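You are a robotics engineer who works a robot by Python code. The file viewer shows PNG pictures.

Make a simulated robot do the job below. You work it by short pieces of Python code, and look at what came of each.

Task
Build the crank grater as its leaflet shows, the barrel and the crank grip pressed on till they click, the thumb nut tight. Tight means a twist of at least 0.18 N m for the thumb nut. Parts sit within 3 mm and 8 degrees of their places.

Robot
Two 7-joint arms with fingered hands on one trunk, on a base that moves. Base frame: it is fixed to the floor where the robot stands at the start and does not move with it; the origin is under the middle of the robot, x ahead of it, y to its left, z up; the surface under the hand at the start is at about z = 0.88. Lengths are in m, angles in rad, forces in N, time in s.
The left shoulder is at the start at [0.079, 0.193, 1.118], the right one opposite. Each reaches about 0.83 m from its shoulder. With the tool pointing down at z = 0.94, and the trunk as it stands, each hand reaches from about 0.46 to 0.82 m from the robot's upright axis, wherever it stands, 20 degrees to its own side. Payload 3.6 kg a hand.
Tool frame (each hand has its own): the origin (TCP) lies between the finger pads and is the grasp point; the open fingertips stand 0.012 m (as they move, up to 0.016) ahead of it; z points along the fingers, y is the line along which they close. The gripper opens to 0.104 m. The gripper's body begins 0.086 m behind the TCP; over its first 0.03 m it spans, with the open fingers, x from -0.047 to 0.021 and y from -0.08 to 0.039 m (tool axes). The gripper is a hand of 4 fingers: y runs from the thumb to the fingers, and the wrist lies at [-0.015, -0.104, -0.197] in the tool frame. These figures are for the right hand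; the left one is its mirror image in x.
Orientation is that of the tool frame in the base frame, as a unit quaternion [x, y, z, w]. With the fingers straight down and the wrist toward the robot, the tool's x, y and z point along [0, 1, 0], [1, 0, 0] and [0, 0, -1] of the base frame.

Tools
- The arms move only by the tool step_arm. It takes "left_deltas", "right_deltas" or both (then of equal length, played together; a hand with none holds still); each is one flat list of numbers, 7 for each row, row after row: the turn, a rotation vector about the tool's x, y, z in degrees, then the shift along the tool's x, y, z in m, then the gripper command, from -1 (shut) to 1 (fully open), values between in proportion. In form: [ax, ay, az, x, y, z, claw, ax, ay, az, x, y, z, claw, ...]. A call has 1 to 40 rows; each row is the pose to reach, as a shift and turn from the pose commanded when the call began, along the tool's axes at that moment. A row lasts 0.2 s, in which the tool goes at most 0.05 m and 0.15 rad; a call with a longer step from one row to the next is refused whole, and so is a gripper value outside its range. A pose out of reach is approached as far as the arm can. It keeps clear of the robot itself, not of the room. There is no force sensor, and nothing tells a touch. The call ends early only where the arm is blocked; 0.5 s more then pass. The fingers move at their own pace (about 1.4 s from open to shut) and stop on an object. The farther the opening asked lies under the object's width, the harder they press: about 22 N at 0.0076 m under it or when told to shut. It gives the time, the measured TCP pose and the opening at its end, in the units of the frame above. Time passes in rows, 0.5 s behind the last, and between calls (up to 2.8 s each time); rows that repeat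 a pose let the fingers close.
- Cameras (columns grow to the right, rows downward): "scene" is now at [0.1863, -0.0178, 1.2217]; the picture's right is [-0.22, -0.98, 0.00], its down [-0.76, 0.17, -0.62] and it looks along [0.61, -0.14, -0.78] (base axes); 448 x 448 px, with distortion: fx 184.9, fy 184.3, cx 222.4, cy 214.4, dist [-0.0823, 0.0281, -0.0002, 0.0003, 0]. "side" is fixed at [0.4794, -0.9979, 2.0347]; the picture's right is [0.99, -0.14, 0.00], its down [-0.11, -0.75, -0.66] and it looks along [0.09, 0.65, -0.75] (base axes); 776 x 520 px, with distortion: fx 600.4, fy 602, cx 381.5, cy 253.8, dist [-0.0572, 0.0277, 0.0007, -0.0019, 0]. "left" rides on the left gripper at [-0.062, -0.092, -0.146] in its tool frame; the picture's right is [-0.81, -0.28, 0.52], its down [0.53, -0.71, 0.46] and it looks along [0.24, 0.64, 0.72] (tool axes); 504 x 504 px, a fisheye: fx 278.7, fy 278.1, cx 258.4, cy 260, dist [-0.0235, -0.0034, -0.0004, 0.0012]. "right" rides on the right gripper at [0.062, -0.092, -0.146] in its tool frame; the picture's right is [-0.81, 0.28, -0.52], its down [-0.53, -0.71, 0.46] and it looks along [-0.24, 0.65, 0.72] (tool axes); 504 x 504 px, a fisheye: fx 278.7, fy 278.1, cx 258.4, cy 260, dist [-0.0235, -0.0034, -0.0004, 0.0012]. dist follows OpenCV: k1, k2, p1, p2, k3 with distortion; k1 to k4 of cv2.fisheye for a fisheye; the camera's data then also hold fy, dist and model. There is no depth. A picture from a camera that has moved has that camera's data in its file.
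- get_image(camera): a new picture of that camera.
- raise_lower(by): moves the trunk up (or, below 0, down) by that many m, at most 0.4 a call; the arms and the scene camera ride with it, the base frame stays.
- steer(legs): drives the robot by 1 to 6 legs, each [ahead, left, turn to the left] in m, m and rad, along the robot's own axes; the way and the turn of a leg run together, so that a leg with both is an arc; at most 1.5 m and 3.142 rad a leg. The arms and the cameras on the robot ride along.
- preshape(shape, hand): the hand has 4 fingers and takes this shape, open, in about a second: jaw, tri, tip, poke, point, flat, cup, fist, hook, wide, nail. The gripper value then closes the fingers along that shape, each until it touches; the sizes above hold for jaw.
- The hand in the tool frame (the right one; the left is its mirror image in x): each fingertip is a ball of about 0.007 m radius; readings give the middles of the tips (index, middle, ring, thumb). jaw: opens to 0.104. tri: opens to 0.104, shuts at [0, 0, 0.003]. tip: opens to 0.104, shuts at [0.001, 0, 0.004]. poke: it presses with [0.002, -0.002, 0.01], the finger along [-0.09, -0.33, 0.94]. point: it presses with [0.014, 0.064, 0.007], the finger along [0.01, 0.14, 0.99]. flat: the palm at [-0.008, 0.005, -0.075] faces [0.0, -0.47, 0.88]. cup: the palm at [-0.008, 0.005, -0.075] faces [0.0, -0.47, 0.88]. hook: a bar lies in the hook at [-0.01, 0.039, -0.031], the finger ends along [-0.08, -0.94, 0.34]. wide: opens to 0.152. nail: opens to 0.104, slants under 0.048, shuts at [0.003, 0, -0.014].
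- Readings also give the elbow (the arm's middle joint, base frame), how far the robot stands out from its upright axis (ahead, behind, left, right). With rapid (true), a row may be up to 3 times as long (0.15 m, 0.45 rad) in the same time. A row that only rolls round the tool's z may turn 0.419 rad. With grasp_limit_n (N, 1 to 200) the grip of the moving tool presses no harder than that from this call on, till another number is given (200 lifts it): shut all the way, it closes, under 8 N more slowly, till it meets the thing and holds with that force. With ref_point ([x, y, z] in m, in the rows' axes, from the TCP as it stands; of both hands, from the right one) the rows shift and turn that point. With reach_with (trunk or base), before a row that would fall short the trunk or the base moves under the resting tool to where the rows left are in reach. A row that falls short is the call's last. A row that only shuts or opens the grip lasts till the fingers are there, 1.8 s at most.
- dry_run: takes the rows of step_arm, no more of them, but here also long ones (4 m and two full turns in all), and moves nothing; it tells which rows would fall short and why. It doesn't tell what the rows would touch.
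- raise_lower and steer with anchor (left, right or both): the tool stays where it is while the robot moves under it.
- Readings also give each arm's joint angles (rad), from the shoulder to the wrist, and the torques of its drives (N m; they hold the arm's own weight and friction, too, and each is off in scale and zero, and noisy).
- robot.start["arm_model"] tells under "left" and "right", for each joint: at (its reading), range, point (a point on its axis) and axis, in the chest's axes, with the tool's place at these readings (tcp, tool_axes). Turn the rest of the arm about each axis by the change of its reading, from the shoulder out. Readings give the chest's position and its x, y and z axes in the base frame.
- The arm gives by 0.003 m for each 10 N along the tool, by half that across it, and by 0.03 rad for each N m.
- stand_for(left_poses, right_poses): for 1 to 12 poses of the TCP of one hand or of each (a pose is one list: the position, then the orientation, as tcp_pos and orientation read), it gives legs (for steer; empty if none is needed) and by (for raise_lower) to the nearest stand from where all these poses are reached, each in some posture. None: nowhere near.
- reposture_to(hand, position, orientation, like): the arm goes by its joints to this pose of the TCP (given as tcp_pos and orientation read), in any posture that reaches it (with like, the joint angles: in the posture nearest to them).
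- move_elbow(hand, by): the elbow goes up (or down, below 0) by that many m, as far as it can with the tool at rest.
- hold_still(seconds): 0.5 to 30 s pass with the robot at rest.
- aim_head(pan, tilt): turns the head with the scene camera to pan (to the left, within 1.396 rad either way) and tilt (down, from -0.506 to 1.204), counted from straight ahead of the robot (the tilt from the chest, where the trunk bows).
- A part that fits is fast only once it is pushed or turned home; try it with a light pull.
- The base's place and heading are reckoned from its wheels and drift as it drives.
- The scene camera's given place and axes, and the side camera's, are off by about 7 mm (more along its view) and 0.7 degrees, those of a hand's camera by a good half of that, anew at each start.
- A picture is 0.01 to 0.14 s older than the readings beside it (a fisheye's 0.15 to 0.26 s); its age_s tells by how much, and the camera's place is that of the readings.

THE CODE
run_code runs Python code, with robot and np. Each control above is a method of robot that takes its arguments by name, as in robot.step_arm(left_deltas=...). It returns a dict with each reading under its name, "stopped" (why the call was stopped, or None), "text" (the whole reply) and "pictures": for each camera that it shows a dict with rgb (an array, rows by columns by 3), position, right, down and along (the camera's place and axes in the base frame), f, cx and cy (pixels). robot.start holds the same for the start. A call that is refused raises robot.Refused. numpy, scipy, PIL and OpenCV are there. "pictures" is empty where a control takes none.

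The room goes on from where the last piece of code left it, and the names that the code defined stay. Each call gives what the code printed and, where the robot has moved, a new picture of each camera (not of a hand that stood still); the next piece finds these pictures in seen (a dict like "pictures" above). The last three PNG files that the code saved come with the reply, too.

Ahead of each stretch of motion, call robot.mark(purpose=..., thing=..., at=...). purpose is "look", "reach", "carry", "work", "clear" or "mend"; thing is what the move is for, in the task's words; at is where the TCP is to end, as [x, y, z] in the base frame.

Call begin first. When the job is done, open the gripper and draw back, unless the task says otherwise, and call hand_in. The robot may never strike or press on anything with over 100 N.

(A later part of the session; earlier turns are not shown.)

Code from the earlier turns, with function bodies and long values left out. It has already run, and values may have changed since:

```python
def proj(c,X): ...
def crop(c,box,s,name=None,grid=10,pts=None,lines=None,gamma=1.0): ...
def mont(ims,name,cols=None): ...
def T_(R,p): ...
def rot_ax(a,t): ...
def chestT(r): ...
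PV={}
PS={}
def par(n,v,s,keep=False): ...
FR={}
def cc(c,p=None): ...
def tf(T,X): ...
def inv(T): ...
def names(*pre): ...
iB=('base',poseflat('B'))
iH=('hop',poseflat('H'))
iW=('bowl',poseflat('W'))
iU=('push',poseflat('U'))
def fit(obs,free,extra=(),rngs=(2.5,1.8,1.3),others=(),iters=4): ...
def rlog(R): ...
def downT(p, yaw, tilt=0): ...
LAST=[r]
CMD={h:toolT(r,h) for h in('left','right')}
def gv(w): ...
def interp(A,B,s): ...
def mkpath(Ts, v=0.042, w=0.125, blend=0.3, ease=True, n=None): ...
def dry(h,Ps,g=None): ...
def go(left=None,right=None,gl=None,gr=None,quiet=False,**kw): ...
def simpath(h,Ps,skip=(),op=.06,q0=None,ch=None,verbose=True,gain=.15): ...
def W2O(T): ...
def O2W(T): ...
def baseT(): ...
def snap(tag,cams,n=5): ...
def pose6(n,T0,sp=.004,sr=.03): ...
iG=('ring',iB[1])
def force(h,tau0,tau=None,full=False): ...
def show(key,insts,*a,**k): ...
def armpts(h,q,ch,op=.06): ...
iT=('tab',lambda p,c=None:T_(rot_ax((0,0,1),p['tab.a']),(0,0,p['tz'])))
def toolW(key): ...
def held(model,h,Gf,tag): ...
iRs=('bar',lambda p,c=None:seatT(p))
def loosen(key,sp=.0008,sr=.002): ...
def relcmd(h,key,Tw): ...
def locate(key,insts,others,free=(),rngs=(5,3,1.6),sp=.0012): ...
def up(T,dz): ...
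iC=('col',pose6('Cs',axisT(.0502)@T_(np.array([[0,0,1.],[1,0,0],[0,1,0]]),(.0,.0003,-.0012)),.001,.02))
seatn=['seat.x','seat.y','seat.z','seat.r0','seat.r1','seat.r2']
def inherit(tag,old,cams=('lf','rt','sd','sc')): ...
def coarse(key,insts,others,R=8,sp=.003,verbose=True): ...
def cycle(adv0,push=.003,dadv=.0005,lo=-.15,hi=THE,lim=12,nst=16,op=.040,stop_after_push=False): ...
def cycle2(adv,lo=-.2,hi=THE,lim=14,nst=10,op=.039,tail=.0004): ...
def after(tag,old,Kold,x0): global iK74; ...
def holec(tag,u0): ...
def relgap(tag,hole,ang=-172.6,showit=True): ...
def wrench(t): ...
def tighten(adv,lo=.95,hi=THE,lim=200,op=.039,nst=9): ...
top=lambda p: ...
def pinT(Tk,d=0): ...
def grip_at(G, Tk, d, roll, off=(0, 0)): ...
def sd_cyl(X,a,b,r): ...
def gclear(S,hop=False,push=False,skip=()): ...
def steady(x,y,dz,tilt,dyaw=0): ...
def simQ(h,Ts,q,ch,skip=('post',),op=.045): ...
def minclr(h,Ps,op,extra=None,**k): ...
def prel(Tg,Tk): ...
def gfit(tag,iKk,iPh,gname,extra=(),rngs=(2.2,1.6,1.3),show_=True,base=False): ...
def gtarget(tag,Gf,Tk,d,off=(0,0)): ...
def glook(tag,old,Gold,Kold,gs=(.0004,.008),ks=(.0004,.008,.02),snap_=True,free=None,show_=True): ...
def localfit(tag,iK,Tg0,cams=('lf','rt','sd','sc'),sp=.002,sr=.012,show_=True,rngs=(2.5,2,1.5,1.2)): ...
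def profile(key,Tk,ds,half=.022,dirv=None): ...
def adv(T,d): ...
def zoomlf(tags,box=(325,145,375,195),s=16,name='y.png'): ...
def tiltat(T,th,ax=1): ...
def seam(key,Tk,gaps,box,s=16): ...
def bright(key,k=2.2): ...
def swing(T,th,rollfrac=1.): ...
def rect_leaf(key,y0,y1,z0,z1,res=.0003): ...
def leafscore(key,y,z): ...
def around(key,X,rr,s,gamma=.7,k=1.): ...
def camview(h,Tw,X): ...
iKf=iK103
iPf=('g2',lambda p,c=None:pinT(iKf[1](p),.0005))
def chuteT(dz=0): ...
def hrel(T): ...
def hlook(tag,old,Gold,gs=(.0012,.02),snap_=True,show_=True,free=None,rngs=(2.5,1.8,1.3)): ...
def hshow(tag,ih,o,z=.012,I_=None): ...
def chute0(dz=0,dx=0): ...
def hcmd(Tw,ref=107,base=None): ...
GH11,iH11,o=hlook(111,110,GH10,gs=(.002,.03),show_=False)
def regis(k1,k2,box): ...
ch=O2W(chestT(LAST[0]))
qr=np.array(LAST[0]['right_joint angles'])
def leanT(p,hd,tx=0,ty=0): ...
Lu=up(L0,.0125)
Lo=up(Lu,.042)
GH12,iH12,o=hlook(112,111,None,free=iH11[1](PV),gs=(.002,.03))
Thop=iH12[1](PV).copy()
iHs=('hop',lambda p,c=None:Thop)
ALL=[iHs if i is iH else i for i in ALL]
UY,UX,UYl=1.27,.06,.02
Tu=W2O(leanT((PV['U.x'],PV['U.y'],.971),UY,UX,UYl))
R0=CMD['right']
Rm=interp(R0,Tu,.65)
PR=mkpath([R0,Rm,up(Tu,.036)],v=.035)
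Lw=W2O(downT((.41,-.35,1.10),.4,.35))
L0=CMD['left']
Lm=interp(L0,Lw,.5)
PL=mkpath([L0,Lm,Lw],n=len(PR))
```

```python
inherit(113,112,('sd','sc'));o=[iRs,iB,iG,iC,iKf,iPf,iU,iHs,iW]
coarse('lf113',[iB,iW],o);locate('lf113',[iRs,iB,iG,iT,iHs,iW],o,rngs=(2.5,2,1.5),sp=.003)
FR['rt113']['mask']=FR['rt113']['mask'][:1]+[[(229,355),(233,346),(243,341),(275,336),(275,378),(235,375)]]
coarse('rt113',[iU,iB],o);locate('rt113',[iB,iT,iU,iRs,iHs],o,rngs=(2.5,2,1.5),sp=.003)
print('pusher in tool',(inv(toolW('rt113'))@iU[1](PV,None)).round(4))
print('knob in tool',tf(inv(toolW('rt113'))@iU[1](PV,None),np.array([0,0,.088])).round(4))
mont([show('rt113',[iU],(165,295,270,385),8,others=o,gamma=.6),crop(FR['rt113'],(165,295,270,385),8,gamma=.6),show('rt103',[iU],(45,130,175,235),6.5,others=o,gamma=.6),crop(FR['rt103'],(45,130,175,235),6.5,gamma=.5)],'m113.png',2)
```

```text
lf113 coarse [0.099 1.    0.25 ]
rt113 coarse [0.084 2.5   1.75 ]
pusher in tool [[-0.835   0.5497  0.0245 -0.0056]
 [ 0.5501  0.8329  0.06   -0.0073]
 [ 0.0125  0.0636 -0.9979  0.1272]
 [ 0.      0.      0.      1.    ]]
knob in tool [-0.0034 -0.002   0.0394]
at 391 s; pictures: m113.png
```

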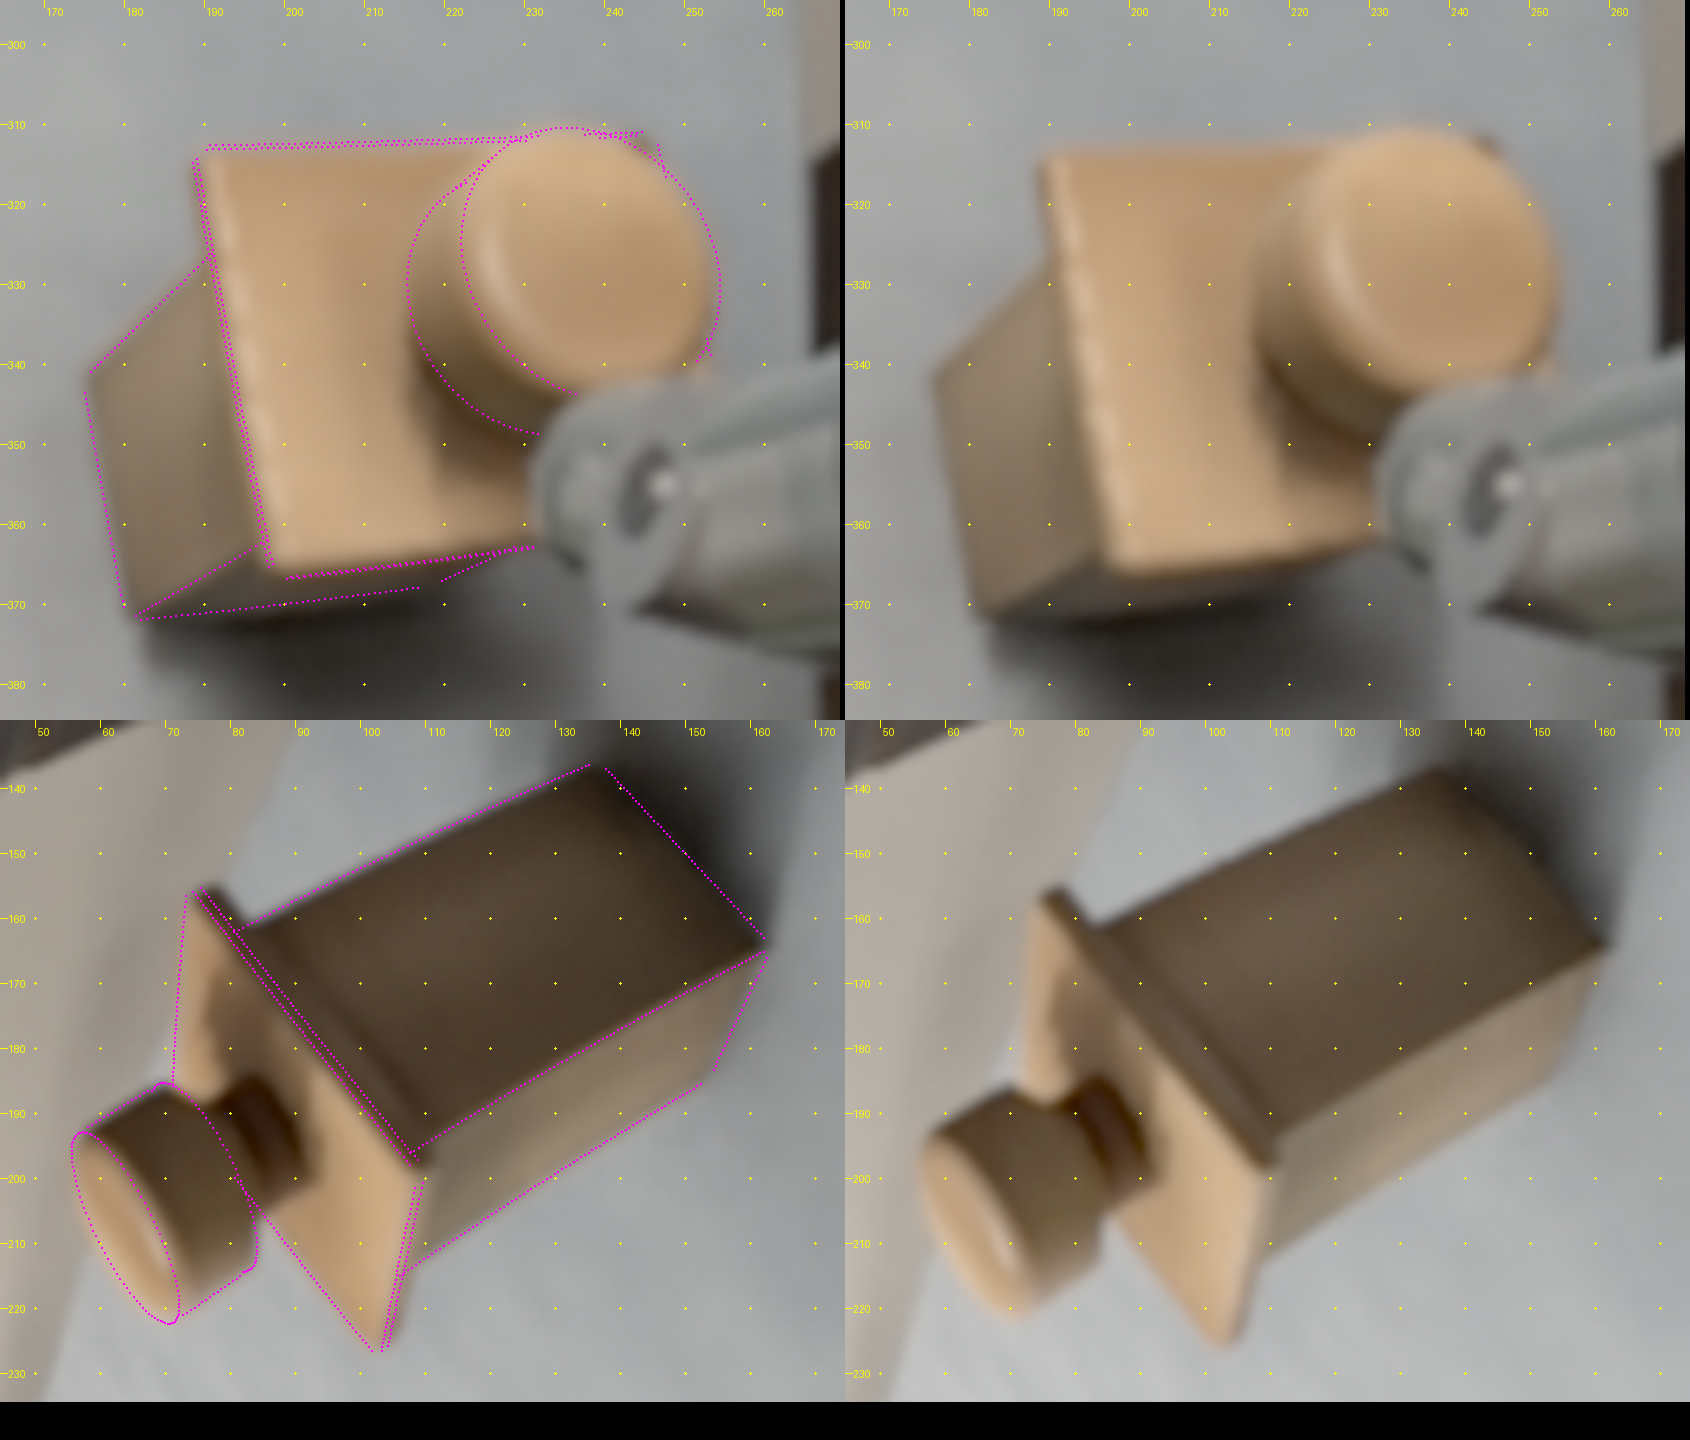

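```python
par('push.h',.0645,.0007)
for n in names('push'):
    if n!='push.h': PS[n]=(PV[n],.0004)
sg,M=fit([(k,iU) for k in('rt113','rt103','rt102','rt104','rt94','lf94','lf112','lf106','sd104')],names('push')+names('U'),rngs=(1.8,1.3),others=o);print({n:round(PV[n],4) for n in names('push')+names('U')})
locate('rt113',[iB,iT,iU,iRs,iHs],o,rngs=(1.8,1.3),sp=.003);print('knob in tool',tf(inv(toolW('rt113'))@iU[1](PV,None),np.array([0,0,.088])).round(4))
zk=.8798+(PV['push.k0']+PV['push.kh'])/2
Tw=leanT((PV['U.x'],PV['U.y'],zk),UY,UX,UYl)@T_(np.eye(3),(0,0,-.003));Tg=relcmd('right','rt113',Tw)
Ps=mkpath([CMD['right'],up(Tg,.02),Tg],v=.015);simpath('right',Ps,gain=0,op=.046,skip=('push',))
m=go(right=Ps+[Tg],gr=gv(.044))
snap(114,['right'],n=5);inherit(114,113,('rt',))
FR['rt114']['mask']=FR['rt113']['mask']
coarse('rt114',[iU,iB],o);locate('rt114',[iB,iT,iU,iRs,iHs],o,rngs=(2.5,2,1.5),sp=.003)
print('knob in tool',tf(inv(toolW('rt114'))@iU[1](PV,None),np.array([0,0,zk-.8798])).round(4),m['right_fingertips'])
show('rt114',[iU],(180,255,300,385),6,others=o,gamma=.6,name='m114.png')
```

```text
{'push.x': np.float64(0.0211), 'push.y': np.float64(0.0162), 'push.h': np.float64(0.0643), 'push.fx': np.float64(0.0272), 'push.fy': np.float64(0.0218), 'push.fh': np.float64(0.0684), 'push.kr': np.float64(0.0135), 'push.kh': np.float64(0.0934), 'push.k0': np.float64(0.0812), 'U.x': np.float64(0.7278), 'U.y': np.float64(-0.4352), 'U.a': np.float64(0.2794)}
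knob in tool [-0.0033 -0.0019  0.0394]
right 5 rows; err 0.0 lim (0.59, 4, 4) {} end q [ 1.88  0.27 -1.63  0.62  1.77 -0.76 -0.26] elbow [ 0.538 -0.79   1.194]
right t 392.8 pos [0.7194, -0.4394, 0.9686] off(tool,mm) [ 1.2 -2.1  1. ] deg [0.05 0.48 0.24] w 0.0446 q [1.876, 0.272, -1.614, 0.625, 1.759, -0.77, -0.251] elb [0.5375, -0.7898, 1.192] chest [0.1296, -0.8171, 1.2317]
rt114 coarse [ 0.081 -1.25  -1.25 ]
knob in tool [0.0005 0.0011 0.0017] [[0.0089, 0.0293, 0.0041], [-0.0086, 0.0287, 0.0038], [-0.0253, -0.0074, -0.0548], [0.0002, -0.0296, 0.0019]]
at 393 s; pictures: scene, right, side, m114.png
```

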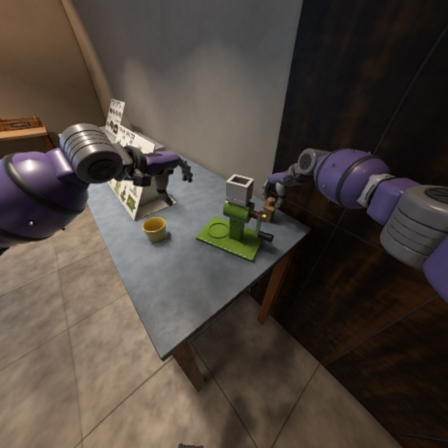

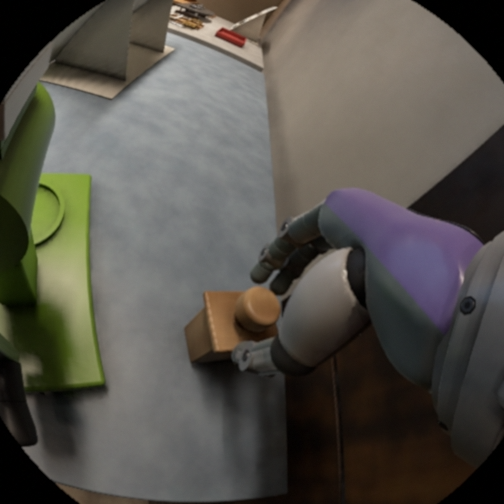

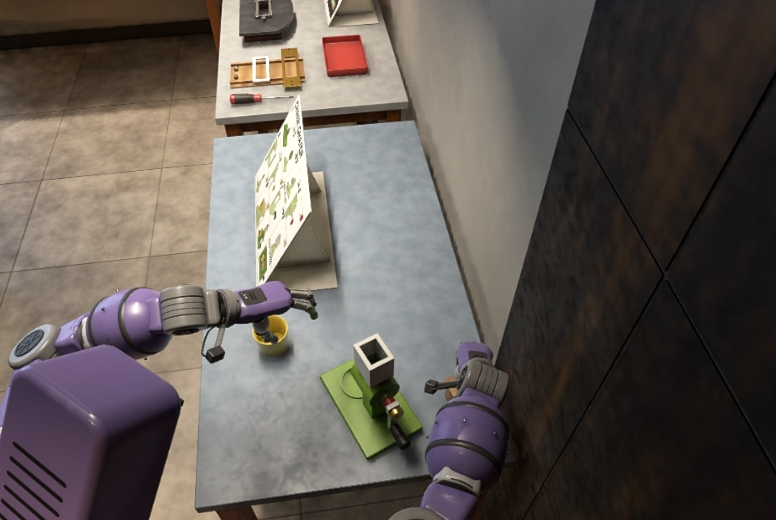

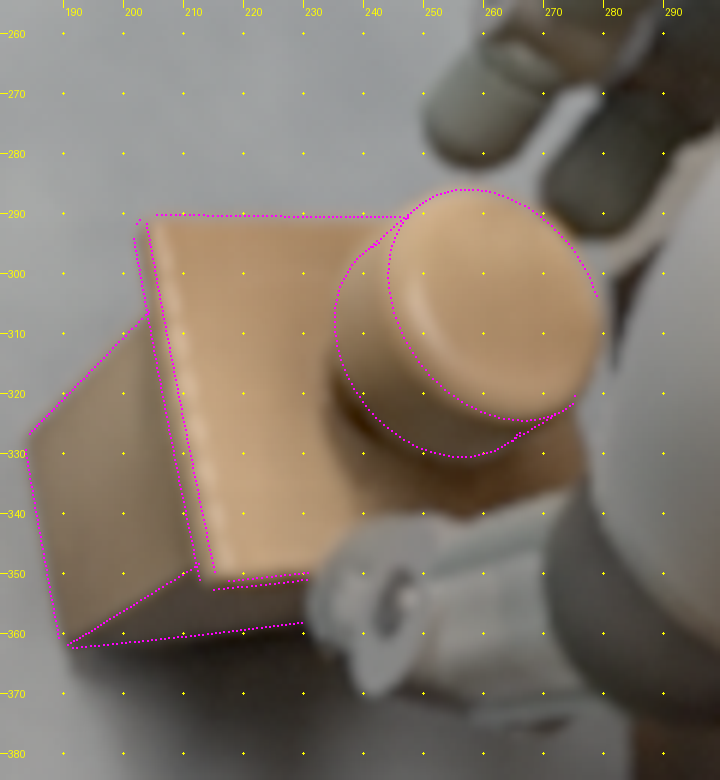

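```python
Tg2=CMD['right']@T_(np.eye(3),(.001,.001,0))
m=go(right=[Tg2]*6,gr=[gv(.038),gv(.034),-1,-1,-1,-1],grasp_limit_n=7,quiet=True)
m=go(right=[Tg2]*3,gr=-1,grasp_limit_n=16);print(m['right_fingertips'])
snap(115,['right','side'],n=5);inherit(115,114,('rt',));inherit(115,113,('sd',))
UMASK=[[(245,262),(320,250),(320,385),(236,385),(233,345),(236,331),(246,324),(258,321),(278,320),(283,298),(270,287),(247,292),(243,280)]]
FR['rt115']['mask']=FR['rt115']['mask'][:1]+UMASK
locate('rt115',[iB,iT,iRs,iHs],o,rngs=(2.5,2,1.5),sp=.002)
GU5=pose6('GU115',inv(toolW('rt115'))@iU[1](PV,None),.002,(.02,.02,.04));iUh=held('push','right',GU5,115)
fit([('rt115',iUh),('sd115',iUh)],names('GU115'),rngs=(3,2,1.5),others=[iUh]);print(GU5(PV).round(4),iUh[1](PV).round(4))
show('rt115',[iUh],(180,255,300,385),6,others=[iUh],gamma=.6,name='m115.png')
```

```text
right t 396.3 pos [0.7184, -0.4369, 0.969] off(tool,mm) [ 1.9 -1.   0.7] deg [0.05 0.48 0.13] w 0.0195 q [1.873, 0.264, -1.613, 0.611, 1.759, -0.771, -0.257] elb [0.5356, -0.7846, 1.1951] chest [0.1296, -0.8172, 1.2317]
[[0.0084, 0.0172, 0.0043], [-0.01, 0.0147, 0.0041], [-0.0255, -0.0042, -0.066], [0.0004, -0.0177, 0.0031]]
[[-0.8413  0.5401  0.0221 -0.0027]
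 [ 0.5403  0.8391  0.0626 -0.0051]
 [ 0.0152  0.0646 -0.9978  0.0886]
 [ 0.      0.      0.      1.    ]] [[ 0.964  -0.266   0.0004  0.7276]
 [ 0.2659  0.964   0.0045 -0.4344]
 [-0.0016 -0.0042  1.      0.8793]
 [ 0.      0.      0.      1.    ]]
at 396 s; pictures: scene, right, side, m115.png
```

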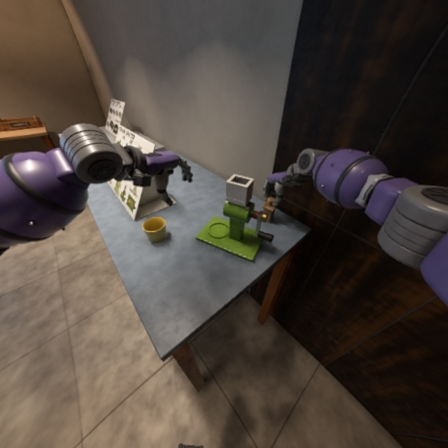

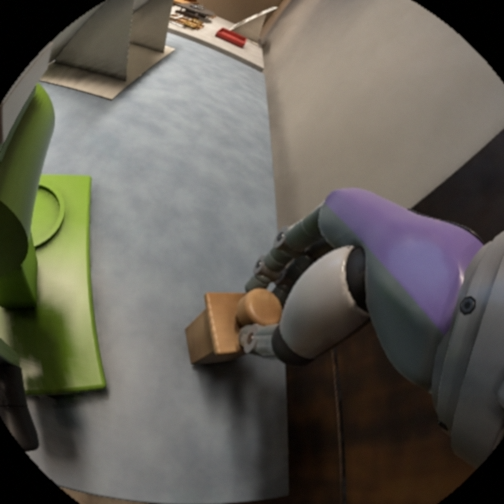

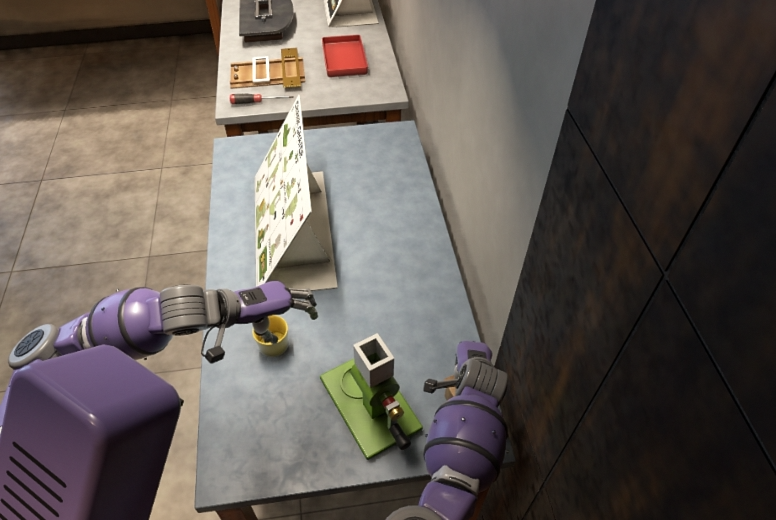

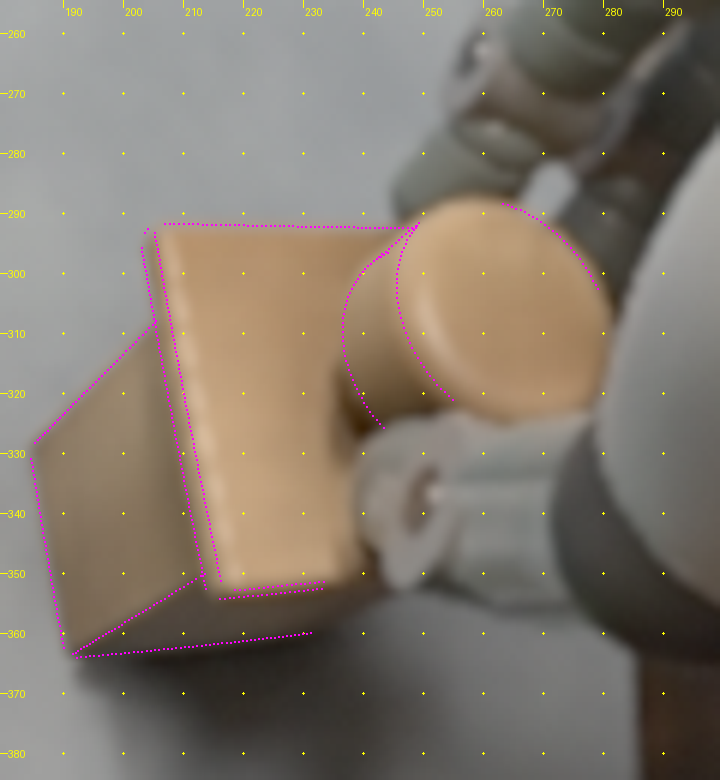

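```python
def hopT(dz=0): return Thop@T_(np.eye(3),(0,0,PV['hop.h']+dz))
Tc=W2O(hopT(.014)@inv(GU5(PV)));R0=CMD['right'];print(O2W(Tc).round(3))
Ra=interp(R0,Tc,.15);Ra[2,3]=1.075
Rb=interp(R0,Tc,.55);Rb[:2,3]=interp(R0,Tc,.45)[:2,3];Rb[2,3]=Tc[2,3]+.008
Ps=[up(R0,.006)]+mkpath([up(R0,.006),up(R0,.03),Ra,Rb,up(Tc,.008),Tc],v=.035,w=.12)
q=simpath('right',Ps,gain=0,op=.02,skip=('push','post'))
ex=[(*tf(GU5(PV),np.array([sx*.018,sy*.013,z])),.005) for sx in(-1,1) for sy in(-1,1) for z in(.004,.035)];print(minclr('right',Ps,.02,ex,hop=True))
if dry('right',Ps):
    robot.mark(purpose='carry',thing='pusher',at=[float(v) for v in (hopT(-.0643)@inv(GU5(PV)))[:3,3].round(3)])
    m=go(right=Ps);snap(116,['left','right','scene','side'],n=7)
```

```text
[[ 0.193  0.979  0.066  0.552]
 [ 0.981 -0.194  0.008 -0.436]
 [ 0.02   0.063 -0.998  1.216]
 [ 0.     0.     0.     1.   ]]
right 17 rows; err 0.0 lim (0.22, 2, 15) {} end q [ 2.5  -0.18 -1.93  0.79  1.55 -1.78  1.74] elbow [ 0.416 -0.713  1.368]
[(0.006, 'hopper', 16, 16), (0.013, 'hopper', 16, 15), (0.014, 'hopper', 14, 12)]
dry: every row is in reach
right t 400.3 pos [0.5421, -0.4332, 1.2168] off(tool,mm) [ 0.  -0.6 -0.5] deg [ 0.1   0.12 -0.18] w 0.0179 q [2.431, -0.161, -1.763, 0.791, 1.372, -1.859, 1.735] elb [0.4237, -0.7103, 1.3505] chest [0.1295, -0.8173, 1.232]
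at 400 s; pictures: scene, right, side
```

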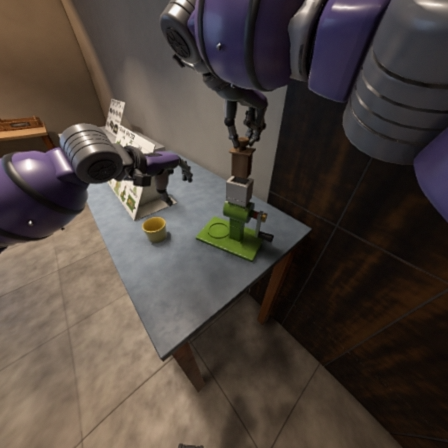

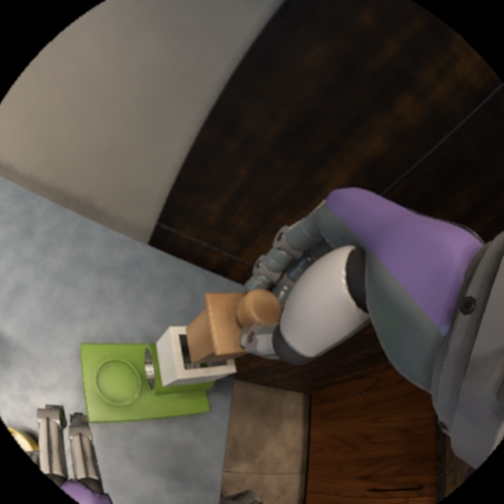

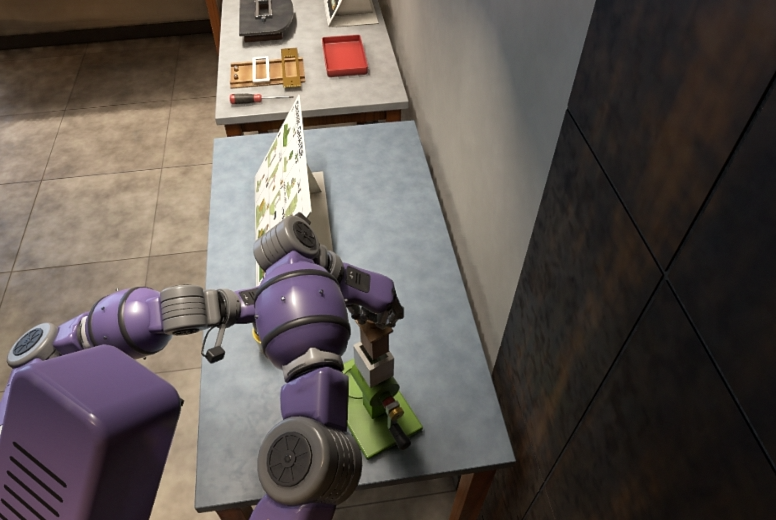

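```python
def urel(Tu,Th):
    D=inv(Th@T_(np.eye(3),(0,0,PV['hop.h'])))@Tu;return 'off',(D[:3,3]*1e3).round(2),'rot',np.degrees(rlog(D[:3,:3])).round(2)
def ulook(tag,old,Gold,Hold,gs=(.0012,.015),hs=(.0004,.005),snap_=True,show_=True,free=None,rngs=(2.5,1.8,1.3),z=.0):
    if snap_: snap(tag,['left','right','scene','side'],n=7)
    inherit(tag,old,('lf','sd','sc'))
    if free is None: Gf=pose6(f'GU{tag}',Gold(PV),*gs);iu=held('push','right',Gf,tag);FR[f'rt{tag}']['mask']=FR[f'rt{tag}']['mask'][:1]+UMASK
    else: Gf=pose6(f'GU{tag}',free,*gs);iu=('push',Gf)
    ih=('hop',pose6(f'HS{tag}',Hold[1](PV,None),*hs));o=[iRs,iB,iG,iC,iKf,iPf,iW,ih,iu]
    k=f'rt{tag}';coarse(k,[iB,iG],o,verbose=False);locate(k,[iRs,iB,iG,iT,ih],o,rngs=(2.5,2,1.5),sp=.003);locate(f'lf{tag}',[iB,iT,iG,iRs,ih,iW],o,rngs=(2.5,2,1.5),sp=.003)
    fit([(c+str(tag),iu) for c in('lf','rt','sd','sc')],names(f'GU{tag}'),rngs=(4,3,2),others=o)
    obs=[];fr=[]
    for c in('lf','rt','sd','sc'):
        k=c+str(tag);loosen(k,.0025 if c in('lf','rt') else .0007,.0025 if c in('lf','rt') else .0008);fr+=names(k);obs+=[(k,i) for i in(iRs,iB,ih,iu,iT)]
    for n in seatn: PS[n]=(PV[n],.0003 if n[5]!='r' else .005)
    sg,M=fit(obs,fr+seatn+names(f'GU{tag}')+names(f'HS{tag}'),rngs=rngs,others=o);print(urel(iu[1](PV),ih[1](PV)),'hopper',hrel(ih[1](PV)),'seat',[round(PV[n],4) for n in seatn])
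    if free is None: print(' G',Gf(PV)[:3,3].round(4),np.degrees(Gf(PV)[:2,2]).round(2))
    if show_:
        ims=[];X=(ih[1](PV)@T_(np.eye(3),(0,0,PV['hop.h']+z)))[None,:3,3]
        for k,rr,s in((f'lf{tag}',66,5),(f'rt{tag}',66,5),(f'sd{tag}',33,10),(f'sc{tag}',25,13)):
            u=proj(cc(k),X)[0];bx=(u[0]-rr,u[1]-rr,u[0]+rr,u[1]+rr);ims.append(show(k,[ih,iu],bx,s,others=o,gamma=.6))
        mont(ims,f'm{tag}.png',2)
    return Gf,iu,ih,o
GU6,iU6,iH16,o=ulook(116,113,GU5,iHs,snap_=False,z=.012)
def armarm(qR,qL):
    ch=chestT(LAST[0]);A=armpts('right',qR,ch,.02);B=armpts('left',qL,ch,.07);D=np.linalg.norm(A[:,None,:3]-B[None,:,:3],axis=2)-A[:,None,3]-B[None,:,3];return D.min().round(3),np.unravel_index(D.argmin(),D.shape)
qL=np.array(LAST[0]['left_joint angles']);q=simpath('right',mkpath([CMD['right'],up(CMD['right'],-.08)]),gain=0,op=.02,skip=('push','post','hop'));print(armarm(np.array(LAST[0]['right_joint angles']),qL),armarm(q,qL))
```

```text
('off', array([ 1.08,  1.83, 15.11]), 'rot', array([ 0.6 , -0.88,  1.02])) hopper ('off', array([ -0.3 ,  -0.04, -13.76]), 'rot', array([-0.22, -0.57, -0.15])) seat [np.float64(-0.0005), np.float64(-0.0006), np.float64(0.0789), np.float64(0.0041), np.float64(0.0107), np.float64(0.0073)]
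 G [-0.0025 -0.0045  0.0877] [1.44 2.5 ]
right 4 rows; err 0.0 lim (0.16, 6, 0) {} end q [ 2.31 -0.1  -1.81  0.99  1.34 -1.8   1.92] elbow [ 0.452 -0.714  1.322]
(np.float64(0.115), (np.int64(18), np.int64(19))) (np.float64(0.061), (np.int64(22), np.int64(19)))
at 400 s; pictures: m116.png
```

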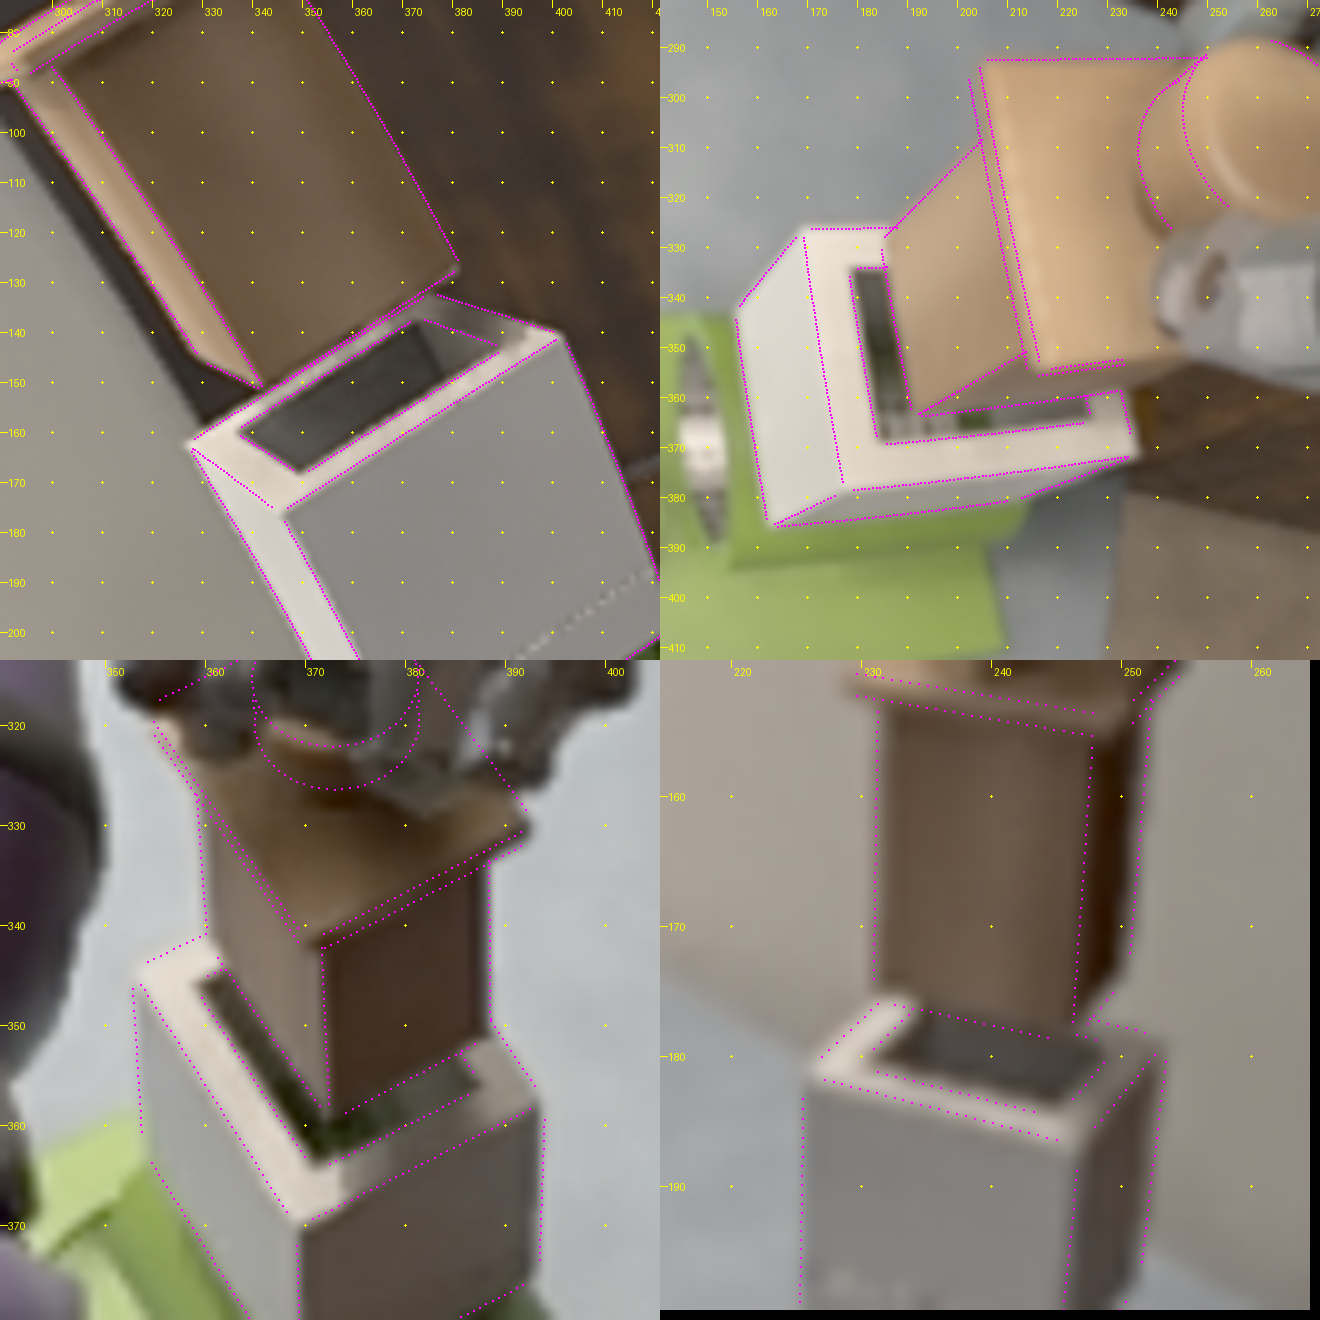

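View /workdir/runs/start0/m116.png

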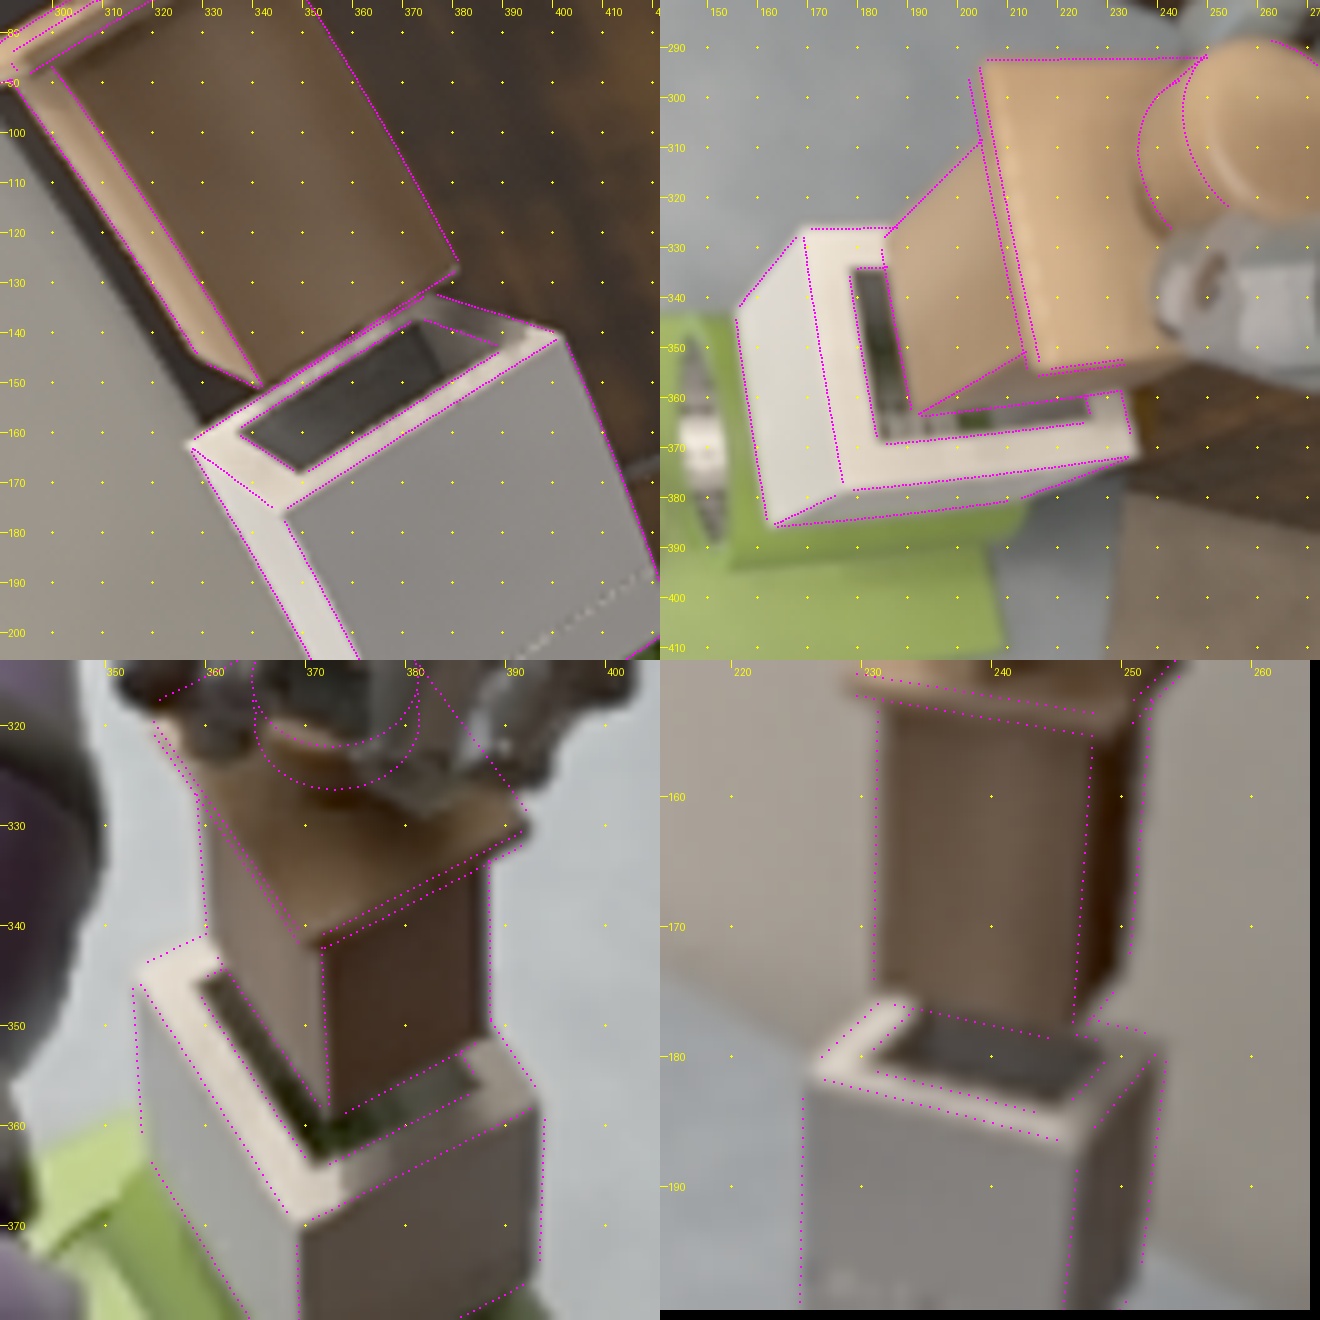

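```python
def hopT(dz=0,ih=None): return (ih or iH16)[1](PV,None)@T_(np.eye(3),(0,0,PV['hop.h']+dz))
Tc=relcmd('right','rt116',hopT(.003)@inv(GU6(PV)))
m=go(right=mkpath([CMD['right'],Tc],n=4))
GU7,iU7,iH17,o=ulook(117,116,GU6,iH16,gs=(.0005,.006),z=.005)
```

```text
right t 401.5 pos [0.5422, -0.434, 1.2021] off(tool,mm) [-0.1  0.2  2.2] deg [-0.11  0.07 -0.49] w 0.0179 q [2.41, -0.14, -1.758, 0.838, 1.37, -1.857, 1.784] elb [0.4299, -0.7147, 1.3477] chest [0.1296, -0.8172, 1.232]
('off', array([ 0.42, -0.36,  2.21]), 'rot', array([ 0.12, -0.19,  0.24])) hopper ('off', array([ -0.3 ,  -0.08, -13.67]), 'rot', array([-0.21, -0.35, -0.07])) seat [np.float64(-0.0005), np.float64(-0.0005), np.float64(0.0788), np.float64(0.0043), np.float64(0.0075), np.float64(0.0073)]
 G [-0.0027 -0.0044  0.0878] [1.62 2.46]
at 401 s; pictures: scene, right, side, m117.png
```

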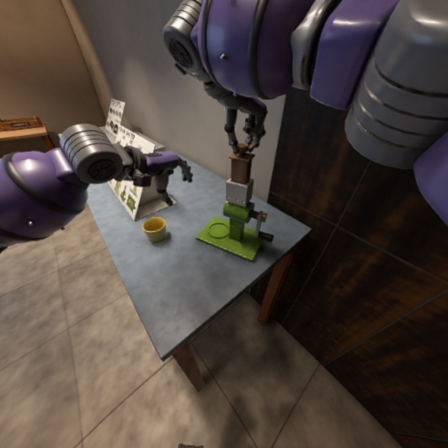

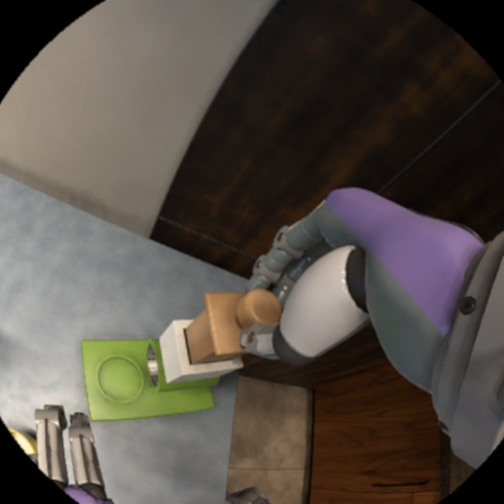

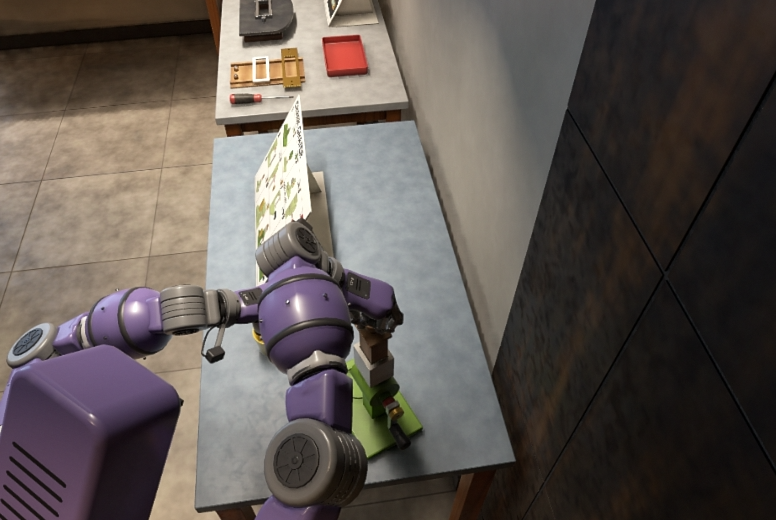

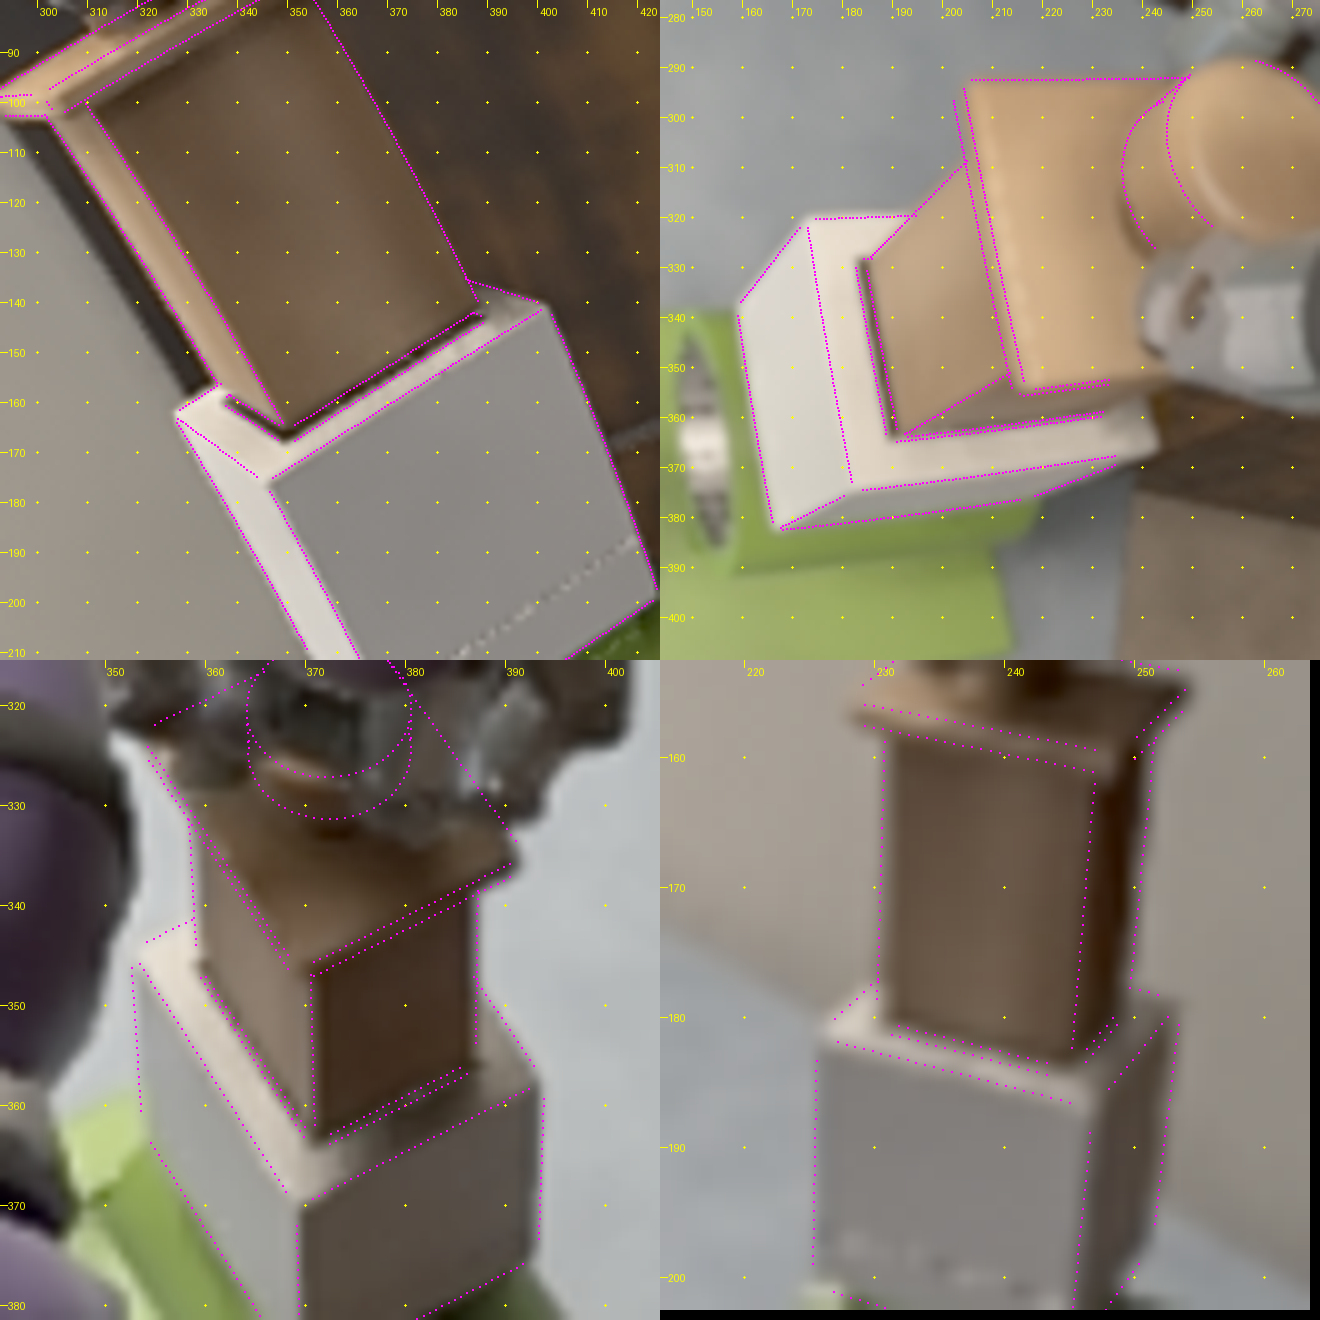

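```python
tauU0=np.array(LAST[0]['right_joint torques']);Bo=W2O(baseT())
def shb(T,dx=0,dy=0,dz=0): T=T.copy();T[:3,3]+=Bo[:3,:3]@np.array([dx,dy,dz]);return T
U7=shb(CMD['right'],-.0004,.0004,0)
m=go(right=[shb(U7,dz=-d) for d in(.001,.0028,.005,.007)]);print(force('right',tauU0))
GU8,iU8,iH18,o=ulook(118,117,GU7,iH17,gs=(.001,.015),z=.003)
```

```text
right t 402.7 pos [0.5416, -0.4337, 1.1973] off(tool,mm) [-0.4 -0.5 -0.1] deg [-0.11  0.07 -0.49] w 0.0179 q [2.4, -0.136, -1.759, 0.848, 1.365, -1.852, 1.796] elb [0.4345, -0.7126, 1.35] chest [0.1296, -0.8172, 1.232]
[ 0.25  0.59 -1.15 -0.03 -0.14  0.01]
('off', array([-0.35,  0.76, -3.94]), 'rot', array([0.41, 0.05, 0.45])) hopper ('off', array([ -0.21,  -0.09, -13.72]), 'rot', array([-0.24, -0.31,  0.02])) seat [np.float64(-0.0003), np.float64(-0.0005), np.float64(0.0789), np.float64(0.0052), np.float64(0.0063), np.float64(0.0073)]
 G [-0.0019 -0.0047  0.0874] [1.16 2.44]
at 403 s; pictures: scene, right, side, m118.png
```

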